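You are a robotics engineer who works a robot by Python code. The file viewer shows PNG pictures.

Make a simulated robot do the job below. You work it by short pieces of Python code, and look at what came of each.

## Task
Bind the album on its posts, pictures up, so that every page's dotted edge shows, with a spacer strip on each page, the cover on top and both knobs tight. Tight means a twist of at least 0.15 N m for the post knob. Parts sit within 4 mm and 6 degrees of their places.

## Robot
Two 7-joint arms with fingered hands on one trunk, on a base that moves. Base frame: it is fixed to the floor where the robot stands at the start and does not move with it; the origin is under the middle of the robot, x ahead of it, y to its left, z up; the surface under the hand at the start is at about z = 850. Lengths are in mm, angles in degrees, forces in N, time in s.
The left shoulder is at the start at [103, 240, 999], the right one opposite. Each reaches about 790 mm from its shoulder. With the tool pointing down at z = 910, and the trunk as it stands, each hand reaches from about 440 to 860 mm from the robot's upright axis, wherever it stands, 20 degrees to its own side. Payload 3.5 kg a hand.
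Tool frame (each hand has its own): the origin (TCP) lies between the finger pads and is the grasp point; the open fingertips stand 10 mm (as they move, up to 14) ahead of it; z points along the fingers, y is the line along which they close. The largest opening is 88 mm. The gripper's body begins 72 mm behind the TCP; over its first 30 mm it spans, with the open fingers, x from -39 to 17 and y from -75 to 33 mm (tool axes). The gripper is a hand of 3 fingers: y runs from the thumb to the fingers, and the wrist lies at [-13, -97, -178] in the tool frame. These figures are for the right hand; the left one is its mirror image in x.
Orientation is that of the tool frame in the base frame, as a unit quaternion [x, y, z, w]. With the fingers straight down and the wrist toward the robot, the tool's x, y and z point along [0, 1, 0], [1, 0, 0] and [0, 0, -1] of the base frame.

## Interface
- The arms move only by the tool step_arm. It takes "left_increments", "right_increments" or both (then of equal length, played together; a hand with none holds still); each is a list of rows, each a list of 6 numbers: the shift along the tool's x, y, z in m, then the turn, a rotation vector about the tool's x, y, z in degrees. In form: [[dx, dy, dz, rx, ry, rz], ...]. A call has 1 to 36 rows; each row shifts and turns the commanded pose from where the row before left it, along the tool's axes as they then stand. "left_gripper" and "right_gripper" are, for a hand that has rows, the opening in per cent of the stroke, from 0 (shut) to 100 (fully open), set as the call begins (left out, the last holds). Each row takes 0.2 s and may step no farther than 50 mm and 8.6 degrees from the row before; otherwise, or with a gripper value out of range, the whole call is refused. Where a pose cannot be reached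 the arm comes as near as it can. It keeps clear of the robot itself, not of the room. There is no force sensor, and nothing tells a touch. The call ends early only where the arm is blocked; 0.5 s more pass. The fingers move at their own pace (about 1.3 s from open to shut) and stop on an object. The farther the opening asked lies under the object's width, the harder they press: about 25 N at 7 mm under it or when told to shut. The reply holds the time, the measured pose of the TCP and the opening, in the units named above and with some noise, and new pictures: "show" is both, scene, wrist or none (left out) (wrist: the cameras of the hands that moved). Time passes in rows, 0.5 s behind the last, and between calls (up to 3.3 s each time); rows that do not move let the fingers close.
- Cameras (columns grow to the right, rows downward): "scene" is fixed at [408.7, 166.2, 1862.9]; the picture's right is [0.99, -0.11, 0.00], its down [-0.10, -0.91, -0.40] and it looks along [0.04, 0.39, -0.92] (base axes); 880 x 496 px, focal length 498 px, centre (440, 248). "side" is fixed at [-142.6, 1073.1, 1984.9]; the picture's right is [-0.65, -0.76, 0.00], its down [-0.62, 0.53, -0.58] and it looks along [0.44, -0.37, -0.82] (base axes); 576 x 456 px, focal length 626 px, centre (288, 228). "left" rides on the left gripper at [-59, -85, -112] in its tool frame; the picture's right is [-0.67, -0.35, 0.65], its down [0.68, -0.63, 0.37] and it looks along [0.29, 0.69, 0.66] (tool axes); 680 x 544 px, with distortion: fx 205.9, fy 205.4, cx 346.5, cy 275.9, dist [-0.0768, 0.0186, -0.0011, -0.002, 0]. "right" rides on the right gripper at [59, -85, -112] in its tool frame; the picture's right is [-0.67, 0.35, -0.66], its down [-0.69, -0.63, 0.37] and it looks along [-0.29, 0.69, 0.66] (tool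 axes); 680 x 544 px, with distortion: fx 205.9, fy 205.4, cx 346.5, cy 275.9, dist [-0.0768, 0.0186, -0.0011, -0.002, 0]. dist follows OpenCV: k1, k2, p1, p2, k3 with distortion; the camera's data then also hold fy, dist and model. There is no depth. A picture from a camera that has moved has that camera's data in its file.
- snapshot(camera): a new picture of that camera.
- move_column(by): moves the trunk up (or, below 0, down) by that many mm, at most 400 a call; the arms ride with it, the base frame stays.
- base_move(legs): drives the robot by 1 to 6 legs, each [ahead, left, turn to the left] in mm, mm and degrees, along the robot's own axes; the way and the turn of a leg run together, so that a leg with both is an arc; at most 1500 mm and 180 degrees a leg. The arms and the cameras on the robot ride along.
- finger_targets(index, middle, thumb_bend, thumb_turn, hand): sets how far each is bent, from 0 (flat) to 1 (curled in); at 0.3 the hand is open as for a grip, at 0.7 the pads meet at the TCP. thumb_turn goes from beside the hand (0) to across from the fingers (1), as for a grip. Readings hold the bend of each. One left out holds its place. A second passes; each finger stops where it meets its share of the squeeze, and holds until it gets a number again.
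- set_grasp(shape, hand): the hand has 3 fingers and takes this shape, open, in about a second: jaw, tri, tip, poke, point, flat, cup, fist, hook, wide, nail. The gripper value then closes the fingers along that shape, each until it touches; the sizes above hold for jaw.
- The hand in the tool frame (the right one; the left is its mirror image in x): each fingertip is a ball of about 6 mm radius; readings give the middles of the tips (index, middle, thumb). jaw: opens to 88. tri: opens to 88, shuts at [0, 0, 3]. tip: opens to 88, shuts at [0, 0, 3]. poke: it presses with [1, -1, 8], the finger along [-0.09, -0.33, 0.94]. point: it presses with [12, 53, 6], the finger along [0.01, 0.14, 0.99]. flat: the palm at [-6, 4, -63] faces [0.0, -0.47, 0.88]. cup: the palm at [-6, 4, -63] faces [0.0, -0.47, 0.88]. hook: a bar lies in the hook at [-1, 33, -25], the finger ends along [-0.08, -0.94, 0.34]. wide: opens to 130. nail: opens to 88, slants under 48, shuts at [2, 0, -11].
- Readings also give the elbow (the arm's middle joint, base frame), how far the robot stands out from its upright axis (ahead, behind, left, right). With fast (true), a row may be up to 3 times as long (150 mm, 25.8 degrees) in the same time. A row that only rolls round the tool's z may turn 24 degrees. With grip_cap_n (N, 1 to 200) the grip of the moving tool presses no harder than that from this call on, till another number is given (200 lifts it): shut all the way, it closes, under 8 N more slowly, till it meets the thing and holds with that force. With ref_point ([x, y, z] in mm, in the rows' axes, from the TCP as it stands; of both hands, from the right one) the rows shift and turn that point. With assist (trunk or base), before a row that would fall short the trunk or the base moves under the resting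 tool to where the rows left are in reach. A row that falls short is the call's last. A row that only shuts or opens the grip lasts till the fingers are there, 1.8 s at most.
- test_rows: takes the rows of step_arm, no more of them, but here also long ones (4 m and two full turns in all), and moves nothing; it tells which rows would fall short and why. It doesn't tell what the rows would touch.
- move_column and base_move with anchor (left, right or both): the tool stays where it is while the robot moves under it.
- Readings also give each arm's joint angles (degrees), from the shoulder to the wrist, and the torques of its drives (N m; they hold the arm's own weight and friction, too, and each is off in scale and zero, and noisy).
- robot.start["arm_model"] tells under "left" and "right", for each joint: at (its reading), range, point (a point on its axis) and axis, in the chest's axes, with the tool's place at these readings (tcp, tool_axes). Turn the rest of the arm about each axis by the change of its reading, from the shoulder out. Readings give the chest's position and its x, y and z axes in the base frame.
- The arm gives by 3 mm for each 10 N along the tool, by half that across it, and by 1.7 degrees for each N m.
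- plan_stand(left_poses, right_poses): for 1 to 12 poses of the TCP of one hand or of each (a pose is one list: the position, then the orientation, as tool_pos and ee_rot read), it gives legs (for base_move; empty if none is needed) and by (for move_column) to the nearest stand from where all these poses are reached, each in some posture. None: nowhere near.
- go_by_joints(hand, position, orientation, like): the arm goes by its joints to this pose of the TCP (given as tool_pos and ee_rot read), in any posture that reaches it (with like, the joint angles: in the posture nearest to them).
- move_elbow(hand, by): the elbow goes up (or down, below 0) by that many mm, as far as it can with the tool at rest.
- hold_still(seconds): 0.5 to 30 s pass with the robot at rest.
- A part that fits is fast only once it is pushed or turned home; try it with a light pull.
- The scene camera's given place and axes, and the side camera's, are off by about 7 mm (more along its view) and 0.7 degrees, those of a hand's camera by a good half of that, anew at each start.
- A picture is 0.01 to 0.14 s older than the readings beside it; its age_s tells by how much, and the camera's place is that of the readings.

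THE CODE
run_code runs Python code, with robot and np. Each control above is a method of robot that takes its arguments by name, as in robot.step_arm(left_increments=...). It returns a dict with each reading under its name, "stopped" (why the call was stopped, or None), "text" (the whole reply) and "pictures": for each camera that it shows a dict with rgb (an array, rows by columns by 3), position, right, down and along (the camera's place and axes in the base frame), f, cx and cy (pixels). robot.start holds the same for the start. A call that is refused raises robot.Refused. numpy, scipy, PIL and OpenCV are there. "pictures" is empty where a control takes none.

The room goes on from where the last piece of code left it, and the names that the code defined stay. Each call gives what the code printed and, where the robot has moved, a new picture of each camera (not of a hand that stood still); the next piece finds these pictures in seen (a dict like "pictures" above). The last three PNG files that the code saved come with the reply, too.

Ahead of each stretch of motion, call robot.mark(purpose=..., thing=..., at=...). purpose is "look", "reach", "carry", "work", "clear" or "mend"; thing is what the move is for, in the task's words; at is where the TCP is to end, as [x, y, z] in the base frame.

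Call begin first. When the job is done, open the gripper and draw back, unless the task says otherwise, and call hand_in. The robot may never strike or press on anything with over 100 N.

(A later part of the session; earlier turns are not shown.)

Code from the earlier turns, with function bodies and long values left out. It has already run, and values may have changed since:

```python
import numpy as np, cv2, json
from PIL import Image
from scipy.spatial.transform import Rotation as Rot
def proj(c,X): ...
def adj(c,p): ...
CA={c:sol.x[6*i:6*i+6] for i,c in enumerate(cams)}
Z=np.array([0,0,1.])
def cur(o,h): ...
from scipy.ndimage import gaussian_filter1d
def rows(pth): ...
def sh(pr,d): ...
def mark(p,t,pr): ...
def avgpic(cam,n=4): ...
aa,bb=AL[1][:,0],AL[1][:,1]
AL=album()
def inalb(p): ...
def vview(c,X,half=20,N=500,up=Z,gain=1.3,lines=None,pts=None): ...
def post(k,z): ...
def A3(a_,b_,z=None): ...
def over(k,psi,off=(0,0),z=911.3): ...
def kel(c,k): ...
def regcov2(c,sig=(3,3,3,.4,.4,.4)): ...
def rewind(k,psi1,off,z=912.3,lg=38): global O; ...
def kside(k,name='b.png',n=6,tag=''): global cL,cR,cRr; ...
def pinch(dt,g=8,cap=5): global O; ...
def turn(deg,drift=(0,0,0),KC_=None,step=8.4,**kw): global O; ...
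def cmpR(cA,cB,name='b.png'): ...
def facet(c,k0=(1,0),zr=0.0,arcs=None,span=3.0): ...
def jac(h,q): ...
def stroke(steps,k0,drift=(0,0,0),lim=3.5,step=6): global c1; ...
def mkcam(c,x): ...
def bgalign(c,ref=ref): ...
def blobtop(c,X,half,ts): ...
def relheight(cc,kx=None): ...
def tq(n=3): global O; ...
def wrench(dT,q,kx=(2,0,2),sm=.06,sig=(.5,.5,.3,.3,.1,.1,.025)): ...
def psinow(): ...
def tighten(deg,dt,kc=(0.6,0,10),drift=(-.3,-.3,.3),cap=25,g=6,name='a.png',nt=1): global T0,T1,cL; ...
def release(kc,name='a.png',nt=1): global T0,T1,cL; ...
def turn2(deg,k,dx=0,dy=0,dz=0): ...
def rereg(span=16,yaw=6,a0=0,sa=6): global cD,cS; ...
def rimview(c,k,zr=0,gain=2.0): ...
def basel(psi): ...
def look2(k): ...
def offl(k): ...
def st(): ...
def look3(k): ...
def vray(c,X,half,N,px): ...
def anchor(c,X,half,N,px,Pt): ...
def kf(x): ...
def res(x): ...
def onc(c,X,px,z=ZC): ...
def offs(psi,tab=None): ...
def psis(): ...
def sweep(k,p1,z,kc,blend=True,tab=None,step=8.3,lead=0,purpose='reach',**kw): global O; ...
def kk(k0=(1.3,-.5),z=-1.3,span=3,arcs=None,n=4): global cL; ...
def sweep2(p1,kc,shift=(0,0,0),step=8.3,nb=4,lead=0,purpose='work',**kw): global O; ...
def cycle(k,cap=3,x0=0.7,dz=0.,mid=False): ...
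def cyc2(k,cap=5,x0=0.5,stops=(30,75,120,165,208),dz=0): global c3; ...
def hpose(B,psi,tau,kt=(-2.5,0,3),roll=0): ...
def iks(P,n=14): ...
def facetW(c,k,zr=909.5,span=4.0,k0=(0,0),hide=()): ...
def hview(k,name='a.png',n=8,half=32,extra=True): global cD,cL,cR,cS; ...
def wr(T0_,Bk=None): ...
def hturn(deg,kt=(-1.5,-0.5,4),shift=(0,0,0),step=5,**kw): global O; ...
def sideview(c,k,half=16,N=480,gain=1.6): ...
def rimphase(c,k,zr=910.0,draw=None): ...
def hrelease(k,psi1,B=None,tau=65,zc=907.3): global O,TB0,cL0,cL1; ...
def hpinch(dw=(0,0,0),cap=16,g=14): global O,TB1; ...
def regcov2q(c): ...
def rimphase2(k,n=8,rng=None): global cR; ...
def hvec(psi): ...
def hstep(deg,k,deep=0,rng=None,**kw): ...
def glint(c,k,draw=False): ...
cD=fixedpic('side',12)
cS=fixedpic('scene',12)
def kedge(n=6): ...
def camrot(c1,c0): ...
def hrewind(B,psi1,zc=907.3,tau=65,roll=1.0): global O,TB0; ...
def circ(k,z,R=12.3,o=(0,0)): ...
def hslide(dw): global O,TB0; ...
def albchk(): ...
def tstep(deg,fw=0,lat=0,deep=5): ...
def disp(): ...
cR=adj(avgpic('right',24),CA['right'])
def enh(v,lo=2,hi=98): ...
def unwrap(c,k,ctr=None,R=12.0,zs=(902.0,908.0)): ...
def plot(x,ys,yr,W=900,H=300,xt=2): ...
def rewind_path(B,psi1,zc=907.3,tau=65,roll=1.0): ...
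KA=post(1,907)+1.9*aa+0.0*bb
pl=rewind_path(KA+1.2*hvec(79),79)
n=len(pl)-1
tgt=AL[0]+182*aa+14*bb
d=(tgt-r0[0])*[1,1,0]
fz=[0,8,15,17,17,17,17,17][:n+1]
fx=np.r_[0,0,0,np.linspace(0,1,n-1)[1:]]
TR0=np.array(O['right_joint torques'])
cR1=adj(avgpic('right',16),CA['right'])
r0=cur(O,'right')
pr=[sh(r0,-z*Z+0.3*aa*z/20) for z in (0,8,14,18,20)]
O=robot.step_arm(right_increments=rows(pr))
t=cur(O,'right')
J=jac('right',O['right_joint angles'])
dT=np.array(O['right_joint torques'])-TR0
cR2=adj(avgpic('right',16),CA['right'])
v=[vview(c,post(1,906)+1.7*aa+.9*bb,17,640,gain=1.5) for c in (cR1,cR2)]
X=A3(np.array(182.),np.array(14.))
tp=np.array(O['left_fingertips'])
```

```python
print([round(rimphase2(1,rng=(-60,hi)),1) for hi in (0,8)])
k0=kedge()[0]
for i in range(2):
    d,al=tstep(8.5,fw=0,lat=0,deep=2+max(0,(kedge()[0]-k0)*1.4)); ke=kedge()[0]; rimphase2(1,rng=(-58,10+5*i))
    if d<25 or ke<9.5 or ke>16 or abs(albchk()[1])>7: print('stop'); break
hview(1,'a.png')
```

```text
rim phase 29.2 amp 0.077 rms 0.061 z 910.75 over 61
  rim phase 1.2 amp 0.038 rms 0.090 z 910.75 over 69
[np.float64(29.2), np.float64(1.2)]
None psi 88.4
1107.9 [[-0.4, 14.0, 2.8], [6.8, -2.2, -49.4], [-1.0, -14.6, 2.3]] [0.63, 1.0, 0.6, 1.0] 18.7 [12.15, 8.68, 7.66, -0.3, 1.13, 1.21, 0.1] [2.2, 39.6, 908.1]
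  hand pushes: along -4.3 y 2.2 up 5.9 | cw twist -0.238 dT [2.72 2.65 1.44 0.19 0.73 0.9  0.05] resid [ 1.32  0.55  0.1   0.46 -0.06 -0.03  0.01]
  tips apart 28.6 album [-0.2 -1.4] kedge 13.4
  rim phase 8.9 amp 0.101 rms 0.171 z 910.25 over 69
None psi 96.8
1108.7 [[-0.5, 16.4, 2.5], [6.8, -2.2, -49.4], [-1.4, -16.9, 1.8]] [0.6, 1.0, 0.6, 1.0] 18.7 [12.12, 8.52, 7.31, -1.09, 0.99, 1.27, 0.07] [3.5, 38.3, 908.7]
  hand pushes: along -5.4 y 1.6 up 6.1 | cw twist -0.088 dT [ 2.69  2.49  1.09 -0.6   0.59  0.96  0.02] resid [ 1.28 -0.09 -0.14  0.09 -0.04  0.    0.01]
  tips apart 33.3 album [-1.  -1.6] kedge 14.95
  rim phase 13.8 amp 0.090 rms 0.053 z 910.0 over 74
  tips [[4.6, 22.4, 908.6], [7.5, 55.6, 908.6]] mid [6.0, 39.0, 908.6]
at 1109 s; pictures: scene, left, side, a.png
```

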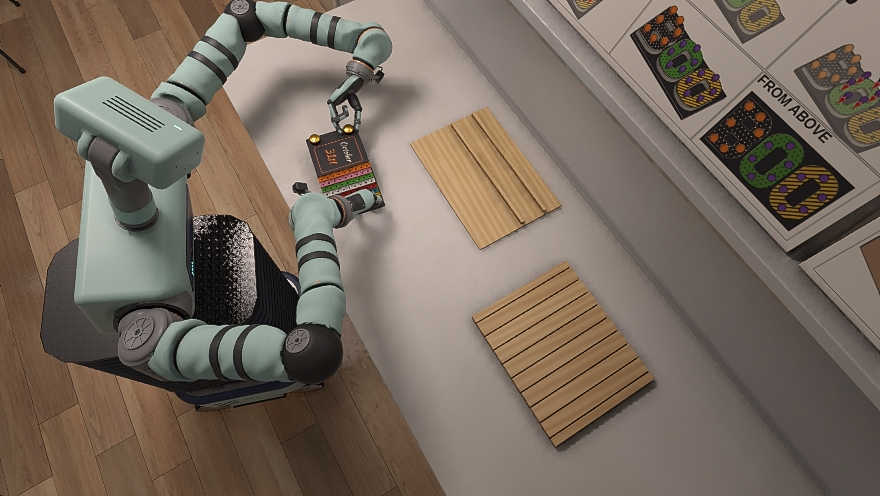

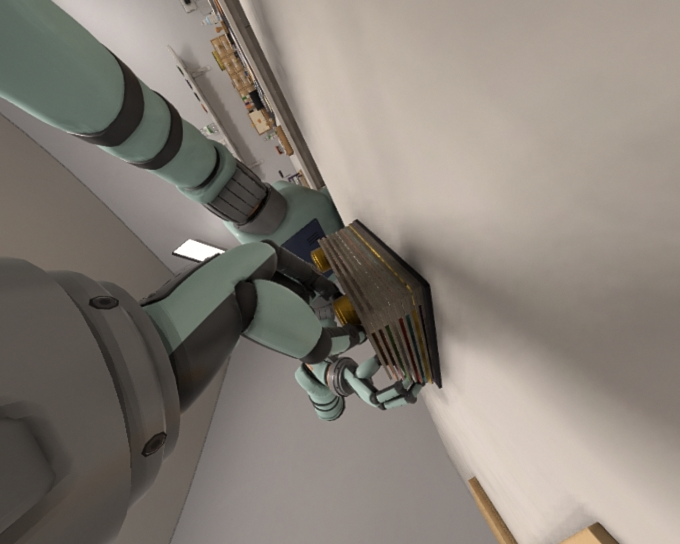

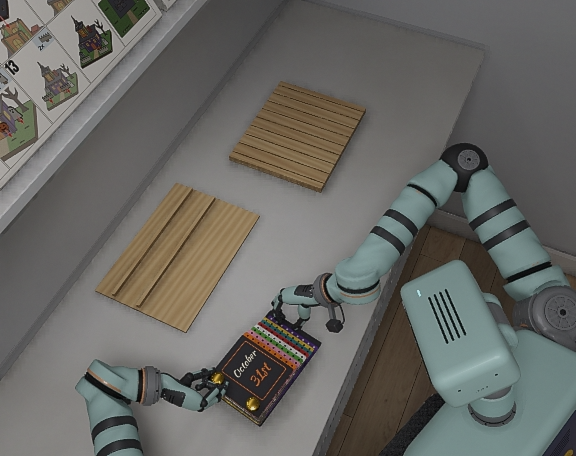

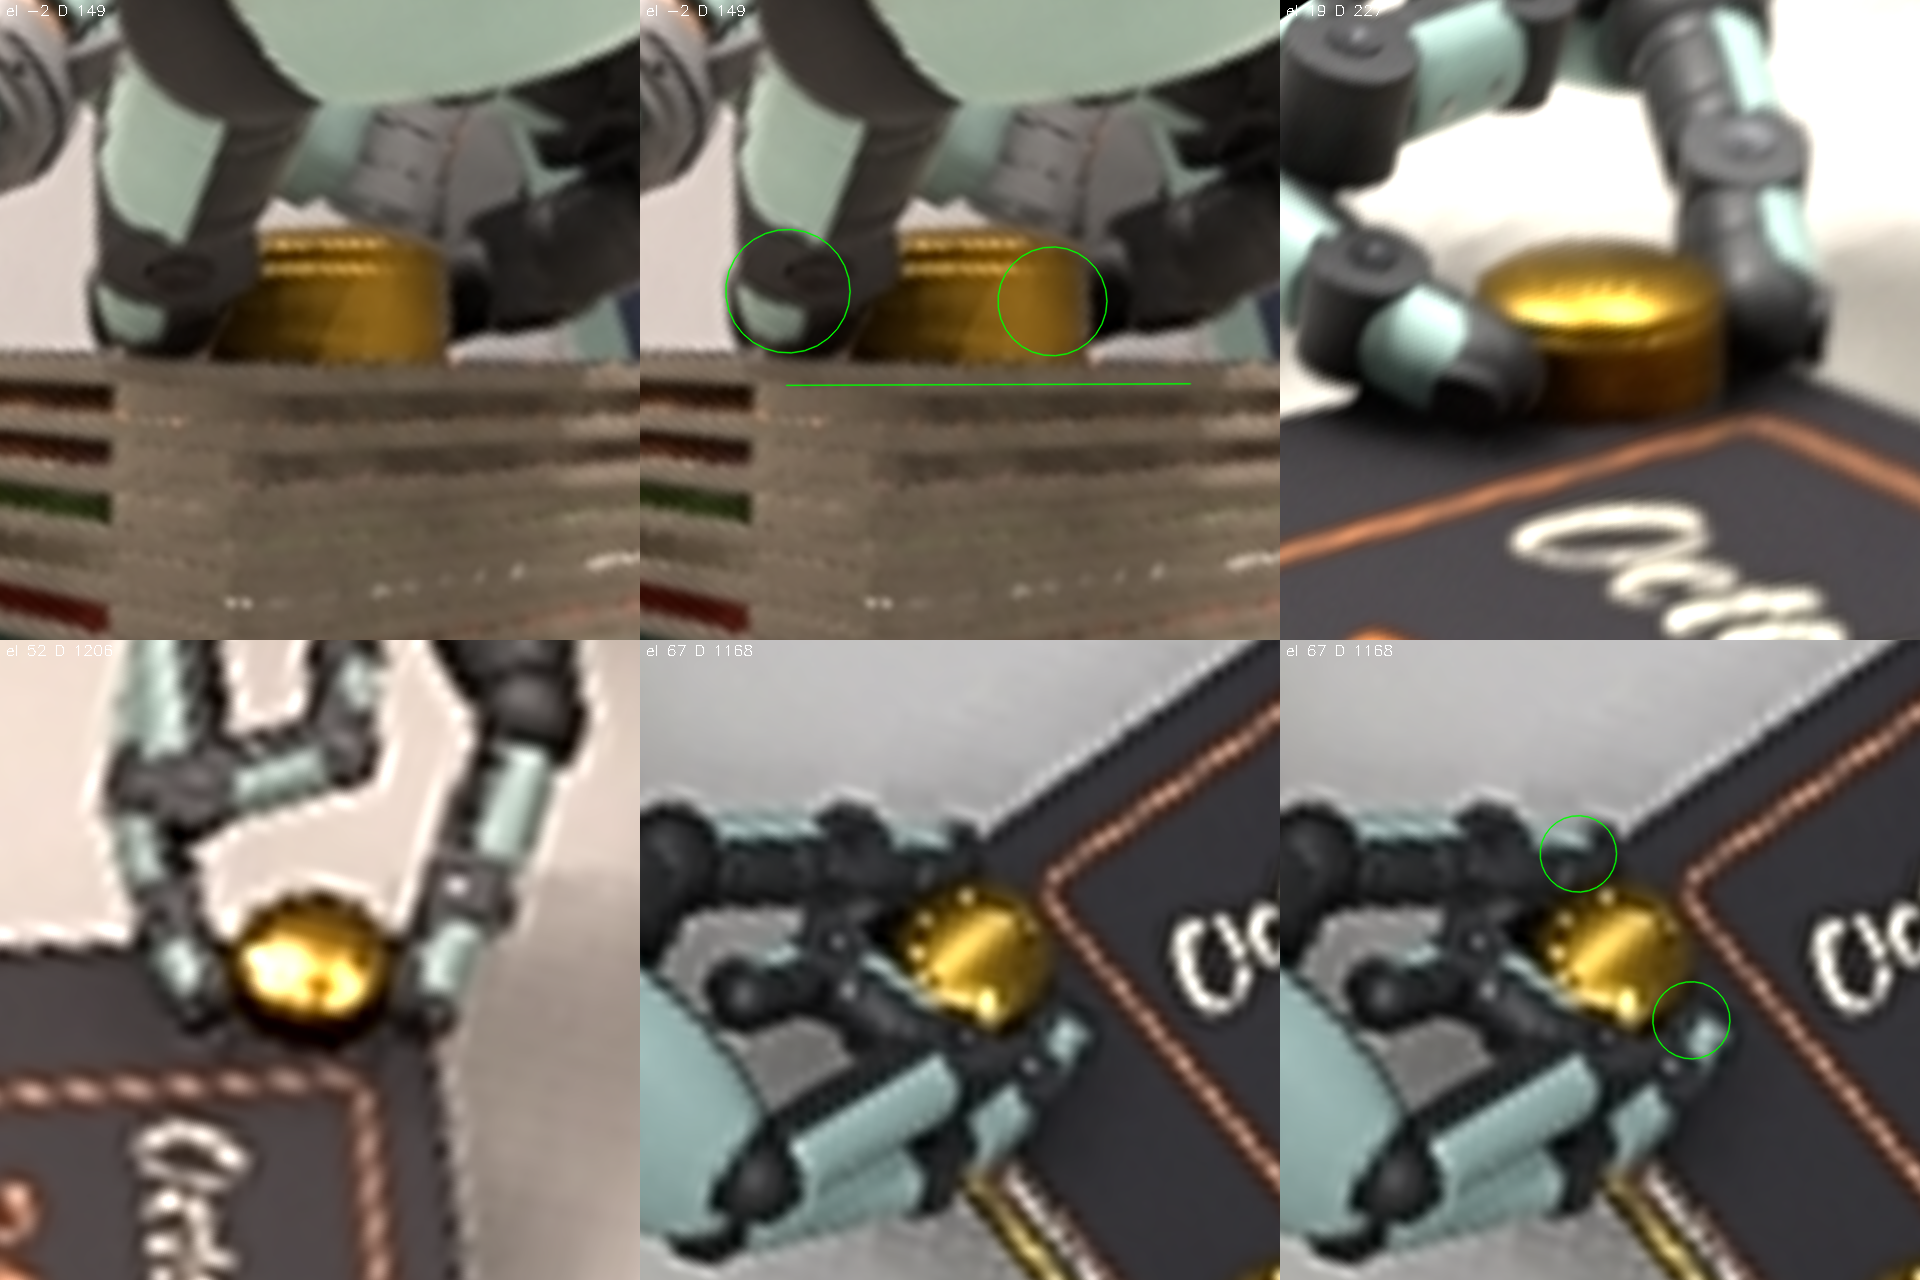

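```python
d,al=tstep(7.5,fw=-1.0,lat=0,deep=6); ke=kedge()[0]; rimphase2(1,rng=(-45,25))
if d>26 and ke<16.2 and abs(albchk()[1])<7:
    d,al=tstep(7,fw=-0.8,lat=0,deep=7); rimphase2(1,rng=(-40,30))
hview(1,'a.png')
```

```text
None psi 104.4
1109.6 [[-0.3, 15.6, 3.1], [7.8, -2.5, -42.8], [-1.8, -13.5, 2.9]] [0.61, 0.95, 0.64, 1.0] 15.1 [11.59, 7.49, 6.25, -0.8, 0.28, 0.76, 0.16] [2.6, 37.4, 907.8]
  hand pushes: along -4.3 y 1.8 up 2.2 | cw twist -0.053 dT [ 2.16  1.46  0.03 -0.31 -0.12  0.45  0.11] resid [ 2.01 -0.37 -0.06  0.16 -0.08  0.01  0.01]
  tips apart 29.1 album [ 2.  -4.2] kedge 13.25
  rim phase 12.9 amp 0.033 rms 0.063 z 910.25 over 71
None psi 111.3
1110.5 [[-1.3, 15.4, 4.6], [7.4, -1.7, -49.3], [-2.2, -13.0, 3.3]] [0.61, 1.0, 0.64, 1.0] 13.6 [13.78, 7.16, 6.09, -0.92, 0.68, 1.06, 0.08] [0.8, 39.0, 909.9]
  hand pushes: along -3.9 y 2.1 up 4.8 | cw twist 0.009 dT [ 4.35  1.13 -0.13 -0.43  0.28  0.75  0.03] resid [ 3.23 -0.83 -0.87 -0.03 -0.09  0.05  0.01]
  tips apart 28.4 album [ 1.9 -4.4] kedge 13.4
  rim phase 14.2 amp 0.092 rms 0.051 z 910.25 over 71
  tips [[-0.9, 24.0, 905.7], [8.0, 51.0, 905.8]] mid [3.6, 37.5, 905.8]
at 1110 s; pictures: scene, left, side, a.png
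```

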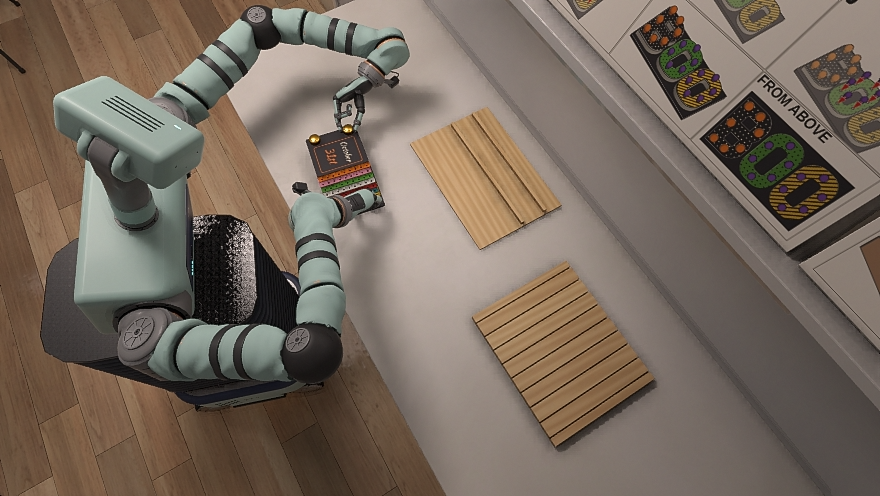

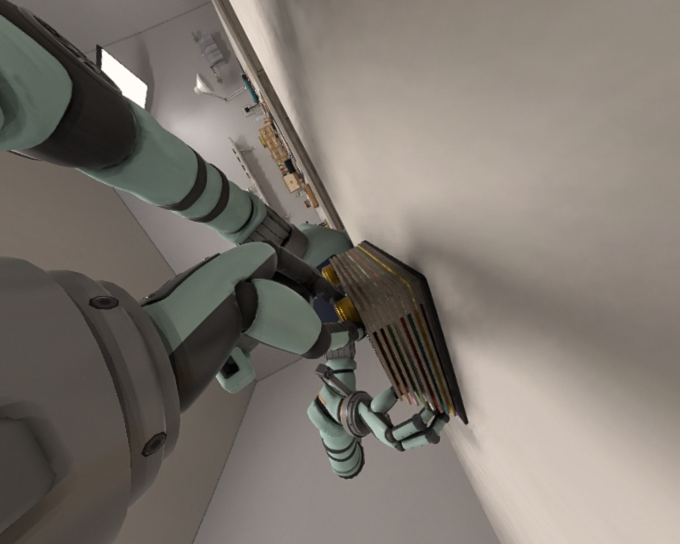

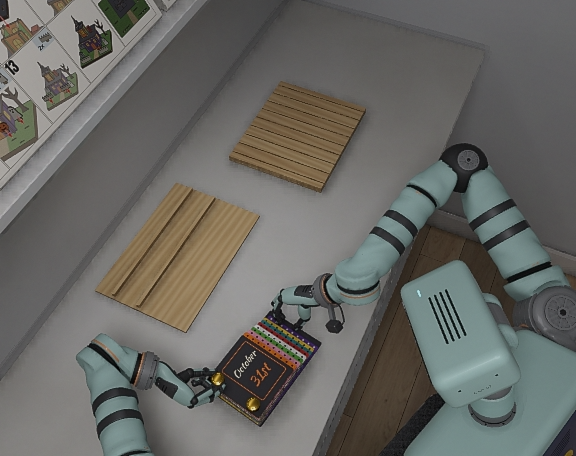

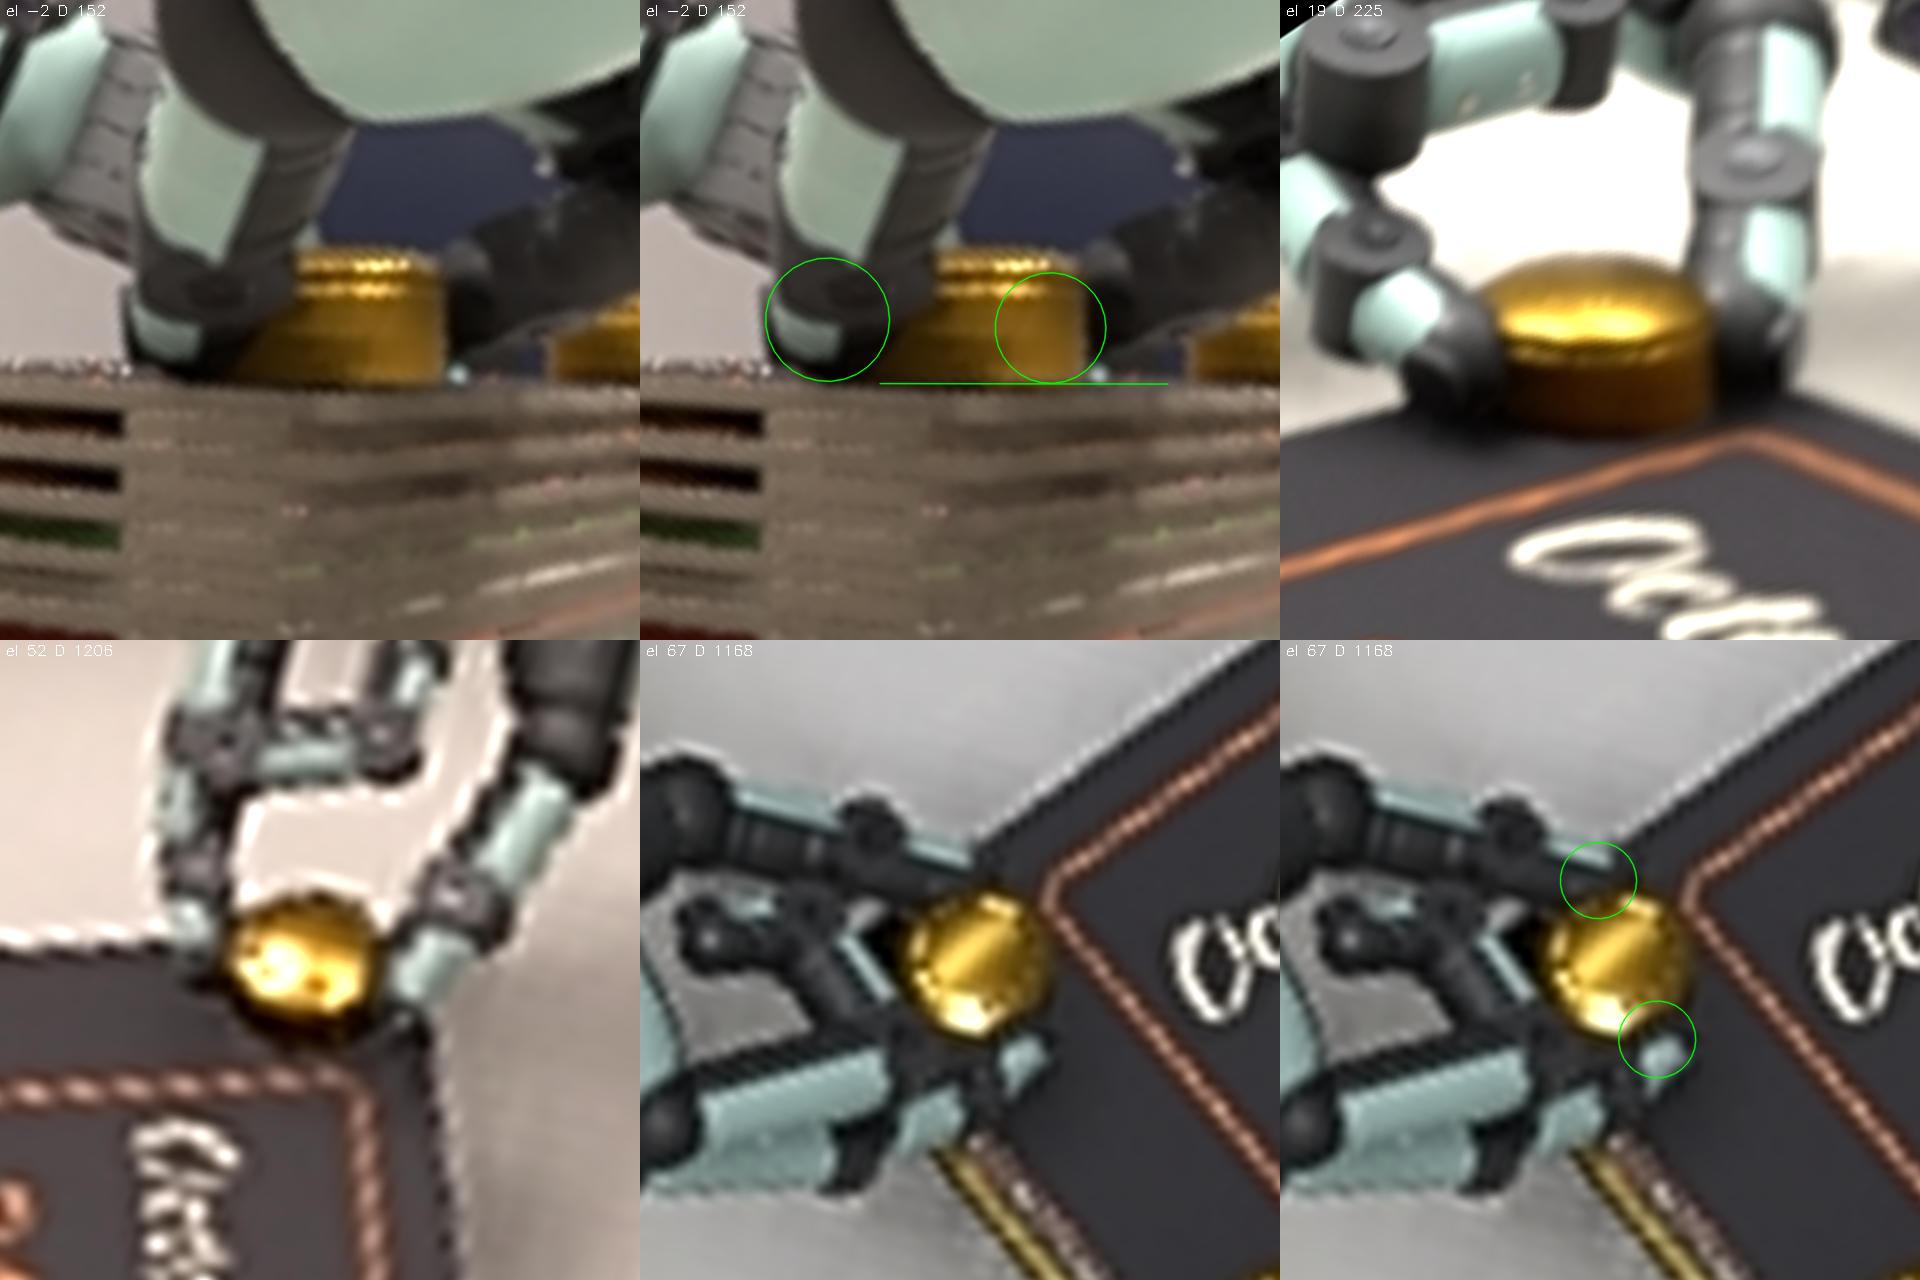

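```python
for i in range(2): rimphase2(1,n=12,rng=(-45,40))
hrelease(1,None)
print(camrot(cL1,cL0))
rereg(span=6,yaw=3,sa=4); disp()
for i in range(2): rimphase2(1,n=12,rng=(-50,45))
cK=adj(avgpic('left',20),CA['left']); s,v,th0,D=unwrap(cK,1,zs=(901.5,907)); print(th0,D); L_=np.log(v[:,0]+v[:,1]+5)
p=np.vstack([plot(s,v.T,(0,140),H=320),plot(s,[gaussian_filter1d(np.gradient(L_,s),3),0*s],(-.4,.4),H=320)])
Image.fromarray(np.hstack([p,vview(cK,post(1,906)+1.7*aa+.9*bb,17,640,gain=1.5)])).save('a.png')
```

```text
rim phase 14.3 amp 0.100 rms 0.049 z 910.25 over 86
  rim phase 14.5 amp 0.098 rms 0.048 z 910.25 over 86
t=1112.3 None [623.03 689.17 909.9 ] open 36.5 [[0.2, 24.4, 4.5], [7.0, -3.4, -39.7], [-1.0, -24.8, 2.2]] [0.52, 0.93, 0.52, 1.0]
  hand pushes: along -4.1 y 3.2 up 4.3 | cw twist 0.025 dT [ 0.98  2.12  0.29 -0.23  0.31  0.67 -0.01] resid [ 0.15  0.1  -0.24 -0.02  0.02 -0.01 -0.  ]
  released tcp [-1.3, 38.2, 909.9]
(array([-0.05,  0.04,  0.18]), np.float64(0.030524855579364556))
album moved [-0.66 -3.25  0.97] score 1923 posts mid [582.2 696.7   0. ] from start 38.2 yaw 7.8
    posts [-31.9 -20.9] 38.2
    centre [-31.1  -9. ] 32.4
    end [-30.2   4.2] 30.5
    corner A [-39.9 -22.2] 45.7
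    corner B [-24.2 -23.2] 33.5
  rim phase 14.4 amp 0.116 rms 0.051 z 910.25 over 96
  rim phase 14.3 amp 0.111 rms 0.051 z 910.25 over 96
-123.62250486578746 154.89315815887585
at 1112 s; pictures: scene, left, side, a.png
```

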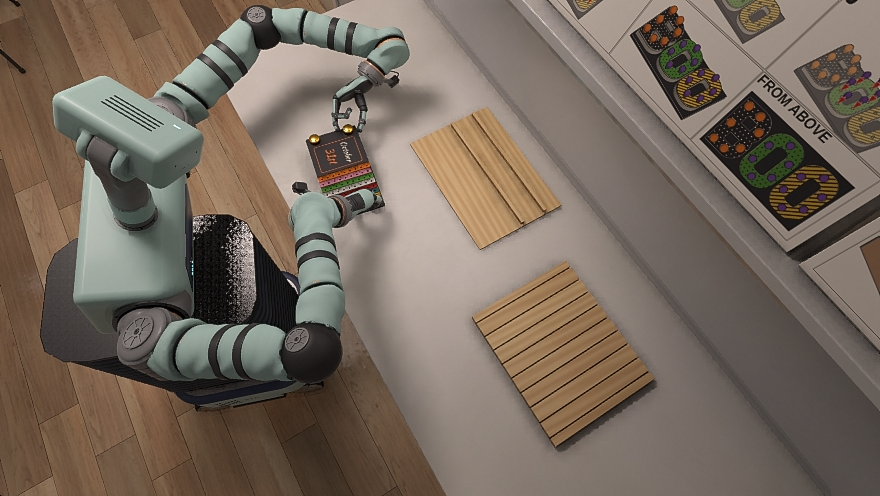

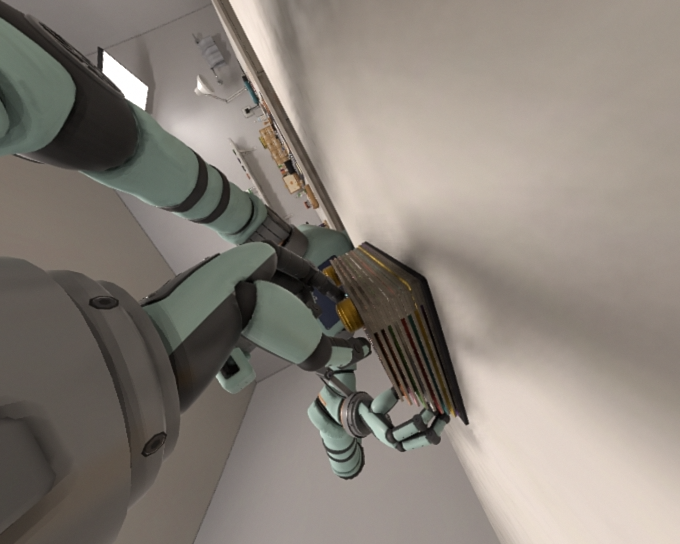

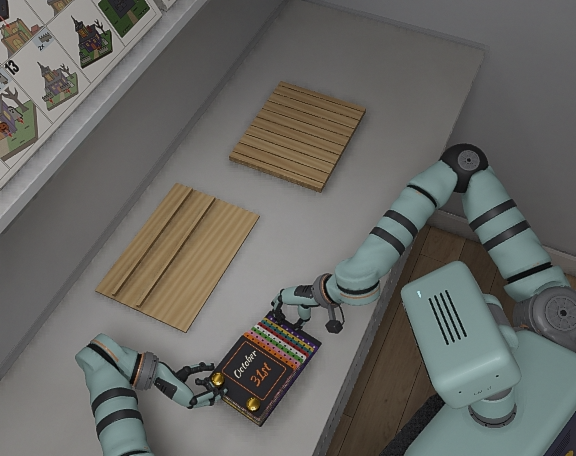

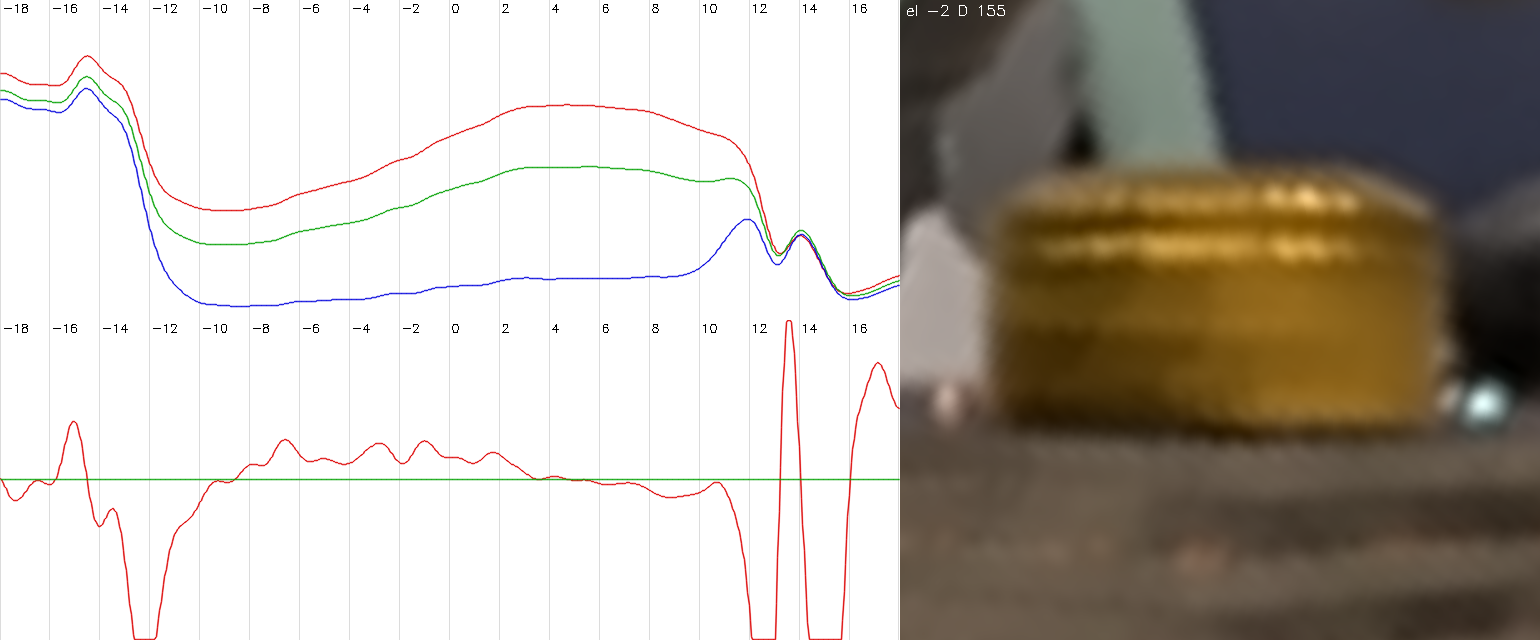

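```python
cR=adj(avgpic('right',12),CA['right']); c=regcov2q(cR)
w=c['position']-post(0,909); th0=np.degrees(np.arctan2(-w@bb,w@aa)); print(th0)
for d in range(-70,50,10):
    th=np.radians(th0+d); P=post(0,910.3)+1.7*aa+.9*bb+12.1*(np.cos(th)*aa-np.sin(th)*bb); print(d,proj(c,P[None])[0].round(0),end='; ')
print()
for rng in ((-65,-5),(-60,5),(-60,15)): rimphase2(0,n=12,rng=rng)
Image.fromarray(vview(cR,post(0,906)+1.7*aa+.9*bb,20,640,gain=1.6)).save('a.png')
print(psinow(),inalb(cur(O,'left')[0]))
```

```text
13.548942500230494
-70 [27. 67.]; -60 [25. 68.]; -50 [21. 69.]; -40 [14. 68.]; -30 [ 5. 67.]; -20 [-6. 64.]; -10 [-20.  60.]; 0 [-36.  55.]; 10 [-54.  48.]; 20 [-75.  40.]; 30 [-97.  30.]; 40 [-121.   20.]; 
  rim phase 3.1 amp 0.606 rms 0.479 z 910.75 over 61
  rim phase 3.9 amp 0.697 rms 0.386 z 910.5 over 66
  rim phase 5.4 amp 0.607 rms 0.466 z 910.5 over 76
112.3054220221832 [0.0, 41.5, 909.9]
at 1112 s; pictures: a.png
```

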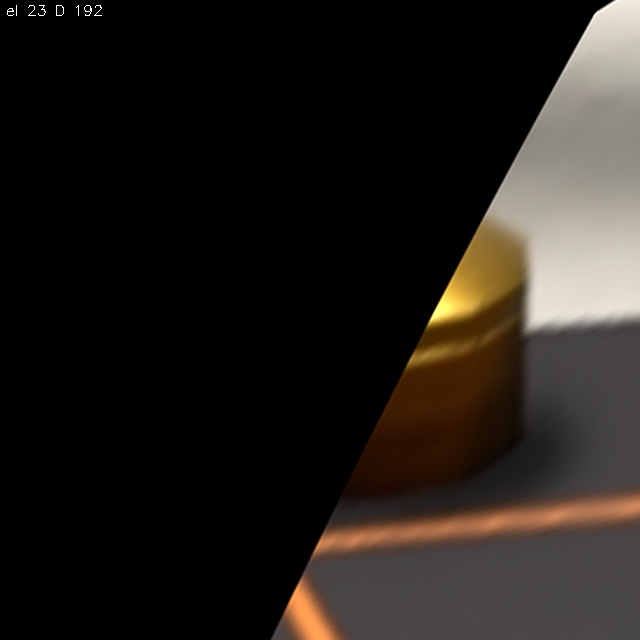

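```python
KB=post(0,907)+1.7*aa+0.3*bb
a=cur(O,'left'); E=hpose(np.r_[(KB+1.0*hvec(72))[:2],907.3],72,65,kt=(0,0,3.0),roll=1.0)
n=12; u=np.linspace(0,1,n+1); sm=lambda x:np.clip(x,0,1)**2*(3-2*np.clip(x,0,1))
Rv=Rot.from_matrix(E[1]@a[1].T).as_rotvec(); pl=[]
for x in u:
    f=sm((x-.12)/.74); h=17*min(sm(x/.22),sm((1-x)/.25))
    pl.append((a[0]+(E[0]-a[0])*f+h*Z,Rot.from_rotvec(Rv*(.5*f+.5*np.clip((x-.08)/.8,0,1))).as_matrix()@a[1]))
r0=cur(O,'right'); print(inalb(r0[0]))
d=((AL[0]+182.3*aa-4*bb)-(r0[0]-1.4*aa+1.7*bb))*[1,1,0]
pr=[sh(r0,d*sm((x-.25)/.4)+18*min(sm(x/.28),sm((1-x)/.38))*Z) for x in u]
for p in pl: print(inalb(p[0]),[inalb(p[0]+p[1]@np.array(O['left_fingertips'][j])) for j in (0,2)])
print(robot.test_rows(left_increments=rows(pl),right_increments=rows(pr))['text'][:300])
```

```text
[182.4, 12.6, 865.2]
[0.0, 41.5, 909.9] [[-5.4, 17.4, 907.8], [10.9, 63.9, 908.4]]
[0.0, 41.5, 915.4] [[-5.3, 17.4, 913.3], [10.9, 63.9, 913.9]]
[0.0, 40.6, 924.4] [[-4.4, 16.2, 922.3], [10.0, 63.4, 922.9]]
[0.0, 34.8, 926.8] [[-2.9, 10.3, 924.7], [8.6, 58.2, 925.3]]
[0.0, 25.0, 926.6] [[-0.9, 0.3, 924.5], [6.7, 49.0, 925.2]]
[0.1, 12.6, 926.4] [[1.3, -12.1, 924.3], [4.6, 37.1, 925.0]]
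[0.1, -1.0, 926.2] [[3.6, -25.5, 924.1], [2.3, 23.8, 924.8]]
[0.1, -14.5, 926.0] [[5.9, -38.5, 923.9], [-0.1, 10.4, 924.5]]
[0.1, -26.4, 925.8] [[7.9, -49.8, 923.7], [-2.2, -1.6, 924.3]]
[0.1, -35.4, 925.6] [[9.7, -58.1, 923.5], [-4.1, -10.8, 924.2]]
[0.1, -39.9, 921.2] [[10.9, -62.1, 919.1], [-5.4, -15.7, 919.7]]
[0.1, -40.2, 913.0] [[11.4, -62.2, 910.9], [-5.9, -16.1, 911.5]]
[0.1, -40.2, 908.6] [[11.4, -62.2, 906.5], [-5.9, -16.1, 907.1]]
every row is in reach
left fingertips at the last pose, as now bent (base frame): [[176.0, 852.0, 906.0], [179.0, 897.0, 931.0], [217.0, 879.0, 907.0]]
right fingertips at the last pose, as now bent (base frame): [[288.0, 708.0, 856.0], [294.0, 696.0, 852.0], [261.0, 692.0, 853.0]]
at 1112 s; pictures: scene, side
```

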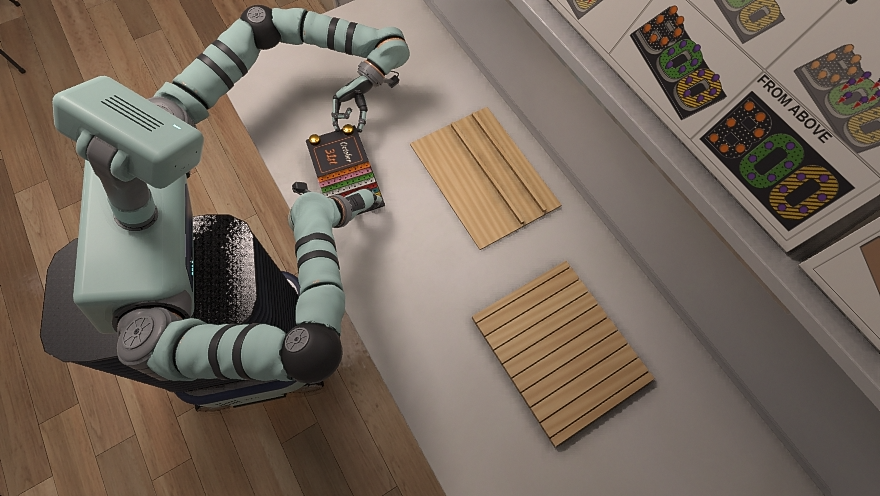

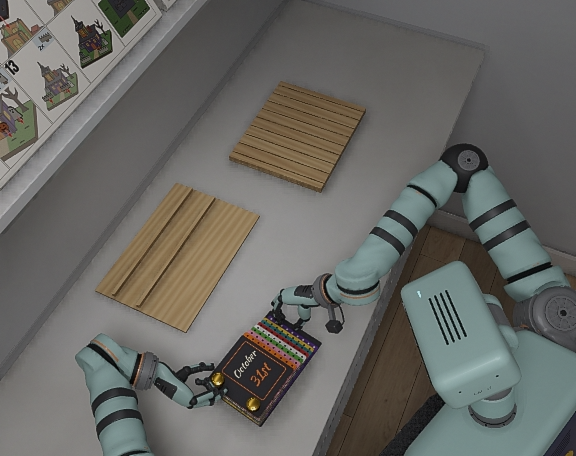

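```python
d=-17*bb+0.3*aa
pr=[sh(r0,d*sm((x-.25)/.4)+18*min(sm(x/.28),sm((1-x)/.38))*Z) for x in u]
pl=[sh(p,0.8*x*Z) for p,x in zip(pl,u)]
mark('reach','knob',pl[-1]); O=robot.step_arm(left_increments=rows(pl),right_increments=rows(pr)); print(O['stopped']); st(); TB0=np.array(O['left_joint torques'])
t=cur(O,'right'); print(inalb(t[0]),[inalb(t[0]+t[1]@np.array(p)) for p in O['right_fingertips']],O['right_joint torques'])
rereg(span=2,yaw=1.5,sa=2)
for i in range(2): rimphase2(0,n=12,rng=(-55,25))
hview(0,'a.png'); print(kedge()[0],psinow())
```

```text
None
1115.2 [[0.2, 24.4, 4.5], [7.0, -3.4, -39.7], [-1.0, -24.8, 2.2]] [0.52, 0.93, 0.52, 1.0] 36.5 [5.86, 5.51, 5.44, -0.2, 0.4, 0.16, 0.11] [0.6, -38.7, 907.7]
[184.6, -4.1, 865.0] [[177.0, 11.0, 864.5], [190.3, 11.9, 859.9], [184.9, -19.8, 862.4]] [7.12, -0.28, -1.77, 0.99, 1.66, 0.42, -0.05]
album moved [-0.15  0.04 -0.05] score 1907 posts mid [582.3 696.8   0. ] from start 38.3 yaw 7.7
  rim phase 2.2 amp 0.107 rms 0.045 z 910.5 over 81
  rim phase 2.2 amp 0.109 rms 0.046 z 910.5 over 81
  tips [[12.1, -62.5, 906.1], [-5.0, -16.3, 906.9]] mid [3.6, -39.4, 906.5]
11.7 72.47356904359026
at 1115 s; pictures: scene, right, left, side, a.png
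```

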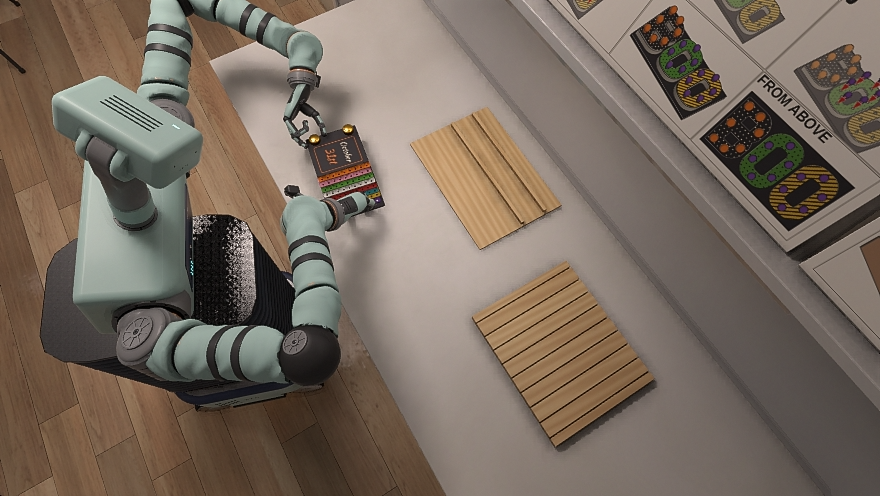

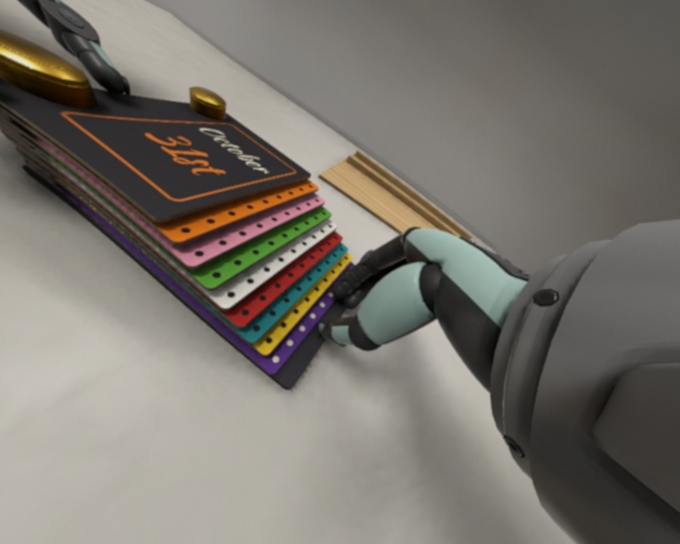

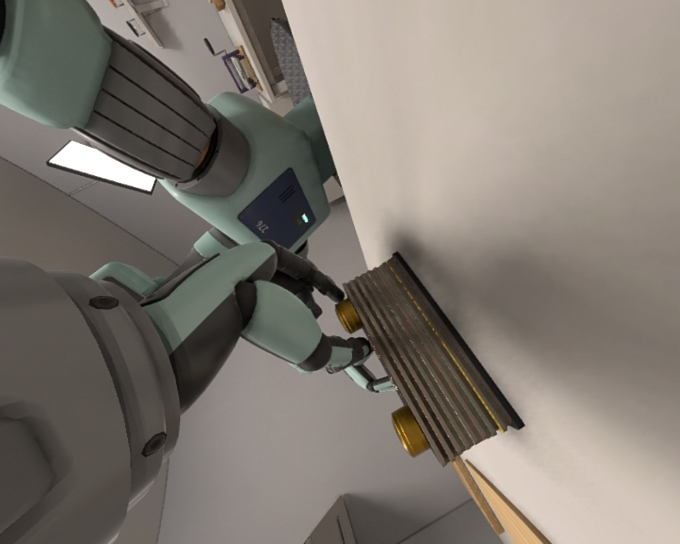

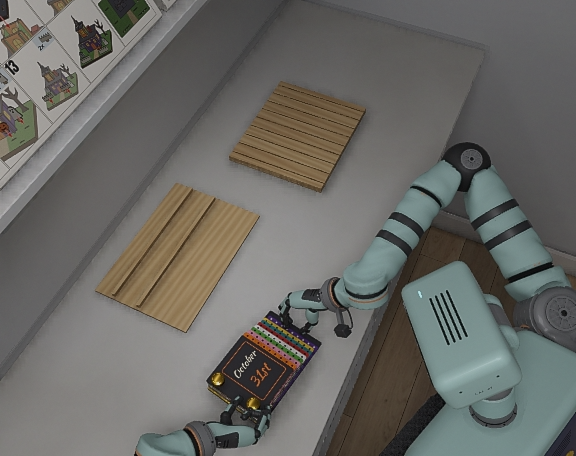

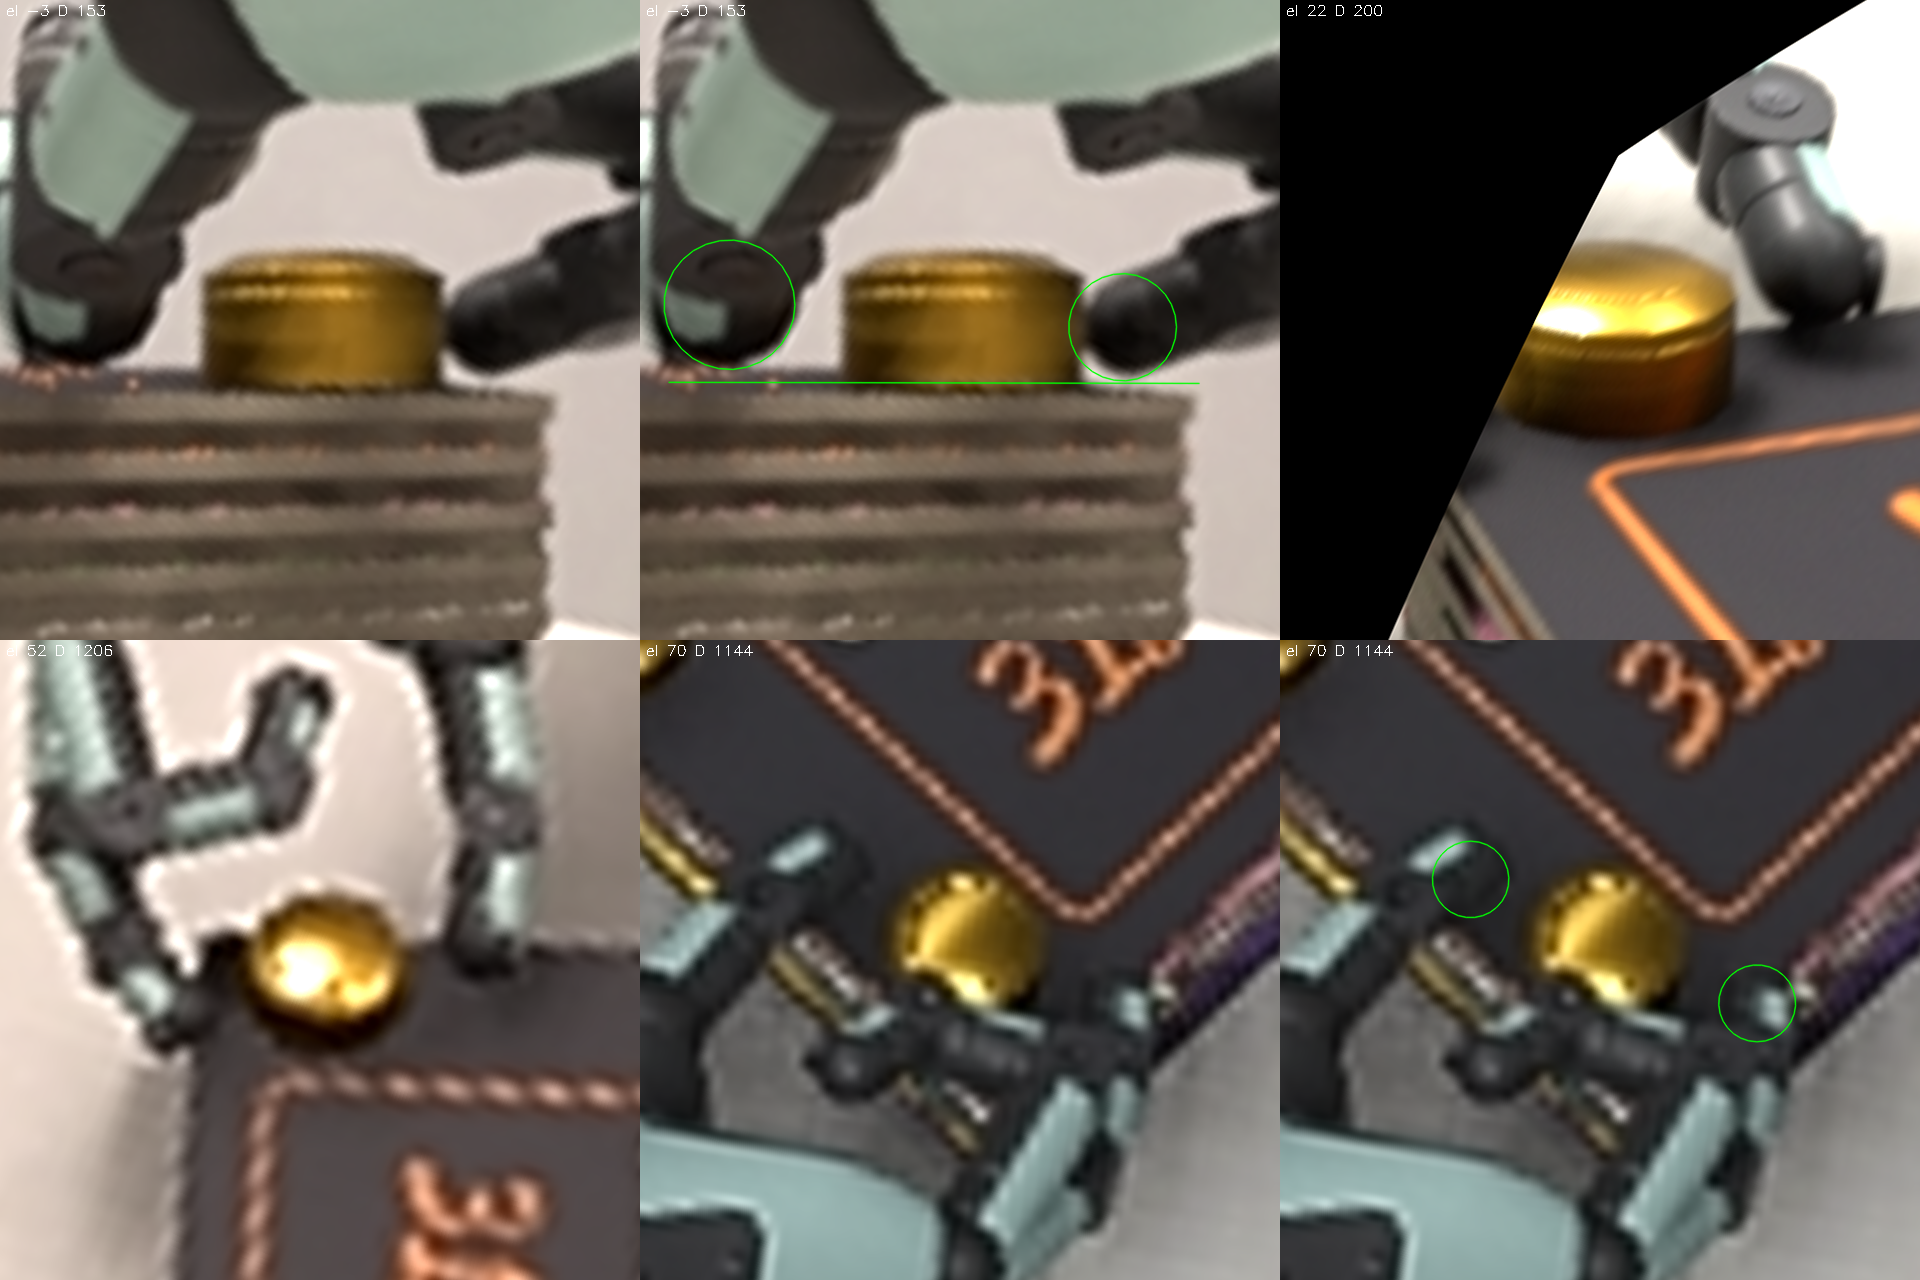

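```python
print(albchk())
hpinch((0,0,0),cap=30,g=10)
tp=np.array(O['left_fingertips']); k0=kedge()[0]; print('apart',np.linalg.norm(tp[0]-tp[2]).round(1),albchk(),k0)
rimphase2(0,rng=(-55,20))
if 10<k0<15.5:
    for i in range(2):
        ke=kedge()[0]; d,al=tstep(8.5,fw=(-0.8 if ke>14 else 0),lat=0,deep=2+max(0,(ke-11.8)*1.4)); ke=kedge()[0]; rimphase2(0,rng=(-55,22))
        if d<25 or ke<10 or ke>16.3 or abs(albchk()[1])>7: print('stop'); break
hview(0,'a.png')
```

```text
[ 1.  -0.8]
1117.5 [[-0.4, 12.7, 3.2], [7.2, -1.8, -49.3], [-1.0, -16.5, 2.0]] [0.63, 1.0, 0.6, 1.0] 15.2 [7.21, 6.45, 6.65, -1.03, 0.89, 0.37, 0.02] [0.5, -39.8, 907.8]
  hand pushes: along -2.1 y -1.6 up 4.6 | cw twist 0.027 dT [ 1.35  0.94  1.21 -0.83  0.49  0.21 -0.09] resid [ 0.2  -0.14  0.13 -0.02 -0.02  0.    0.  ]
apart 29.2 [ 0.8 -0.7] 12.35
  rim phase 1.8 amp 0.087 rms 0.053 z 910.25 over 76
None psi 80.5
1118.4 [[-0.2, 13.8, 3.9], [7.2, -1.8, -49.3], [0.0, -15.1, 1.3]] [0.62, 1.0, 0.6, 1.0] 14.5 [7.35, 7.0, 6.42, 0.01, 0.98, 0.73, 0.04] [0.8, -38.8, 906.3]
  hand pushes: along -2.7 y 0.7 up 4.7 | cw twist 0.003 dT [ 1.49  1.49  0.98  0.21  0.58  0.57 -0.07] resid [ 0.44  0.55 -0.02  0.25 -0.01 -0.03 -0.  ]
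  tips apart 29.0 album [-0.2  0.8] kedge 12.65
  rim phase 2.6 amp 0.103 rms 0.053 z 910.5 over 78
None psi 89.3
1119.3 [[-1.1, 13.2, 4.1], [7.2, -1.8, -49.3], [0.0, -15.1, 1.3]] [0.63, 1.0, 0.6, 1.0] 14.6 [8.22, 7.41, 6.31, -1.02, 0.43, 0.81, 0.03] [3.7, -38.8, 907.0]
  hand pushes: along -6.7 y -1.1 up 4.4 | cw twist 0.342 dT [ 2.36  1.9   0.87 -0.82  0.03  0.65 -0.08] resid [ 1.63 -0.08  0.15  0.17 -0.07 -0.    0.01]
  tips apart 28.5 album [ 0.2 -0.7] kedge 14.1
  rim phase 2.8 amp 0.077 rms 0.057 z 910.25 over 78
  tips [[8.2, -53.6, 905.3], [5.8, -25.4, 907.9]] mid [7.0, -39.5, 906.6]
at 1119 s; pictures: scene, left, side, a.png
```

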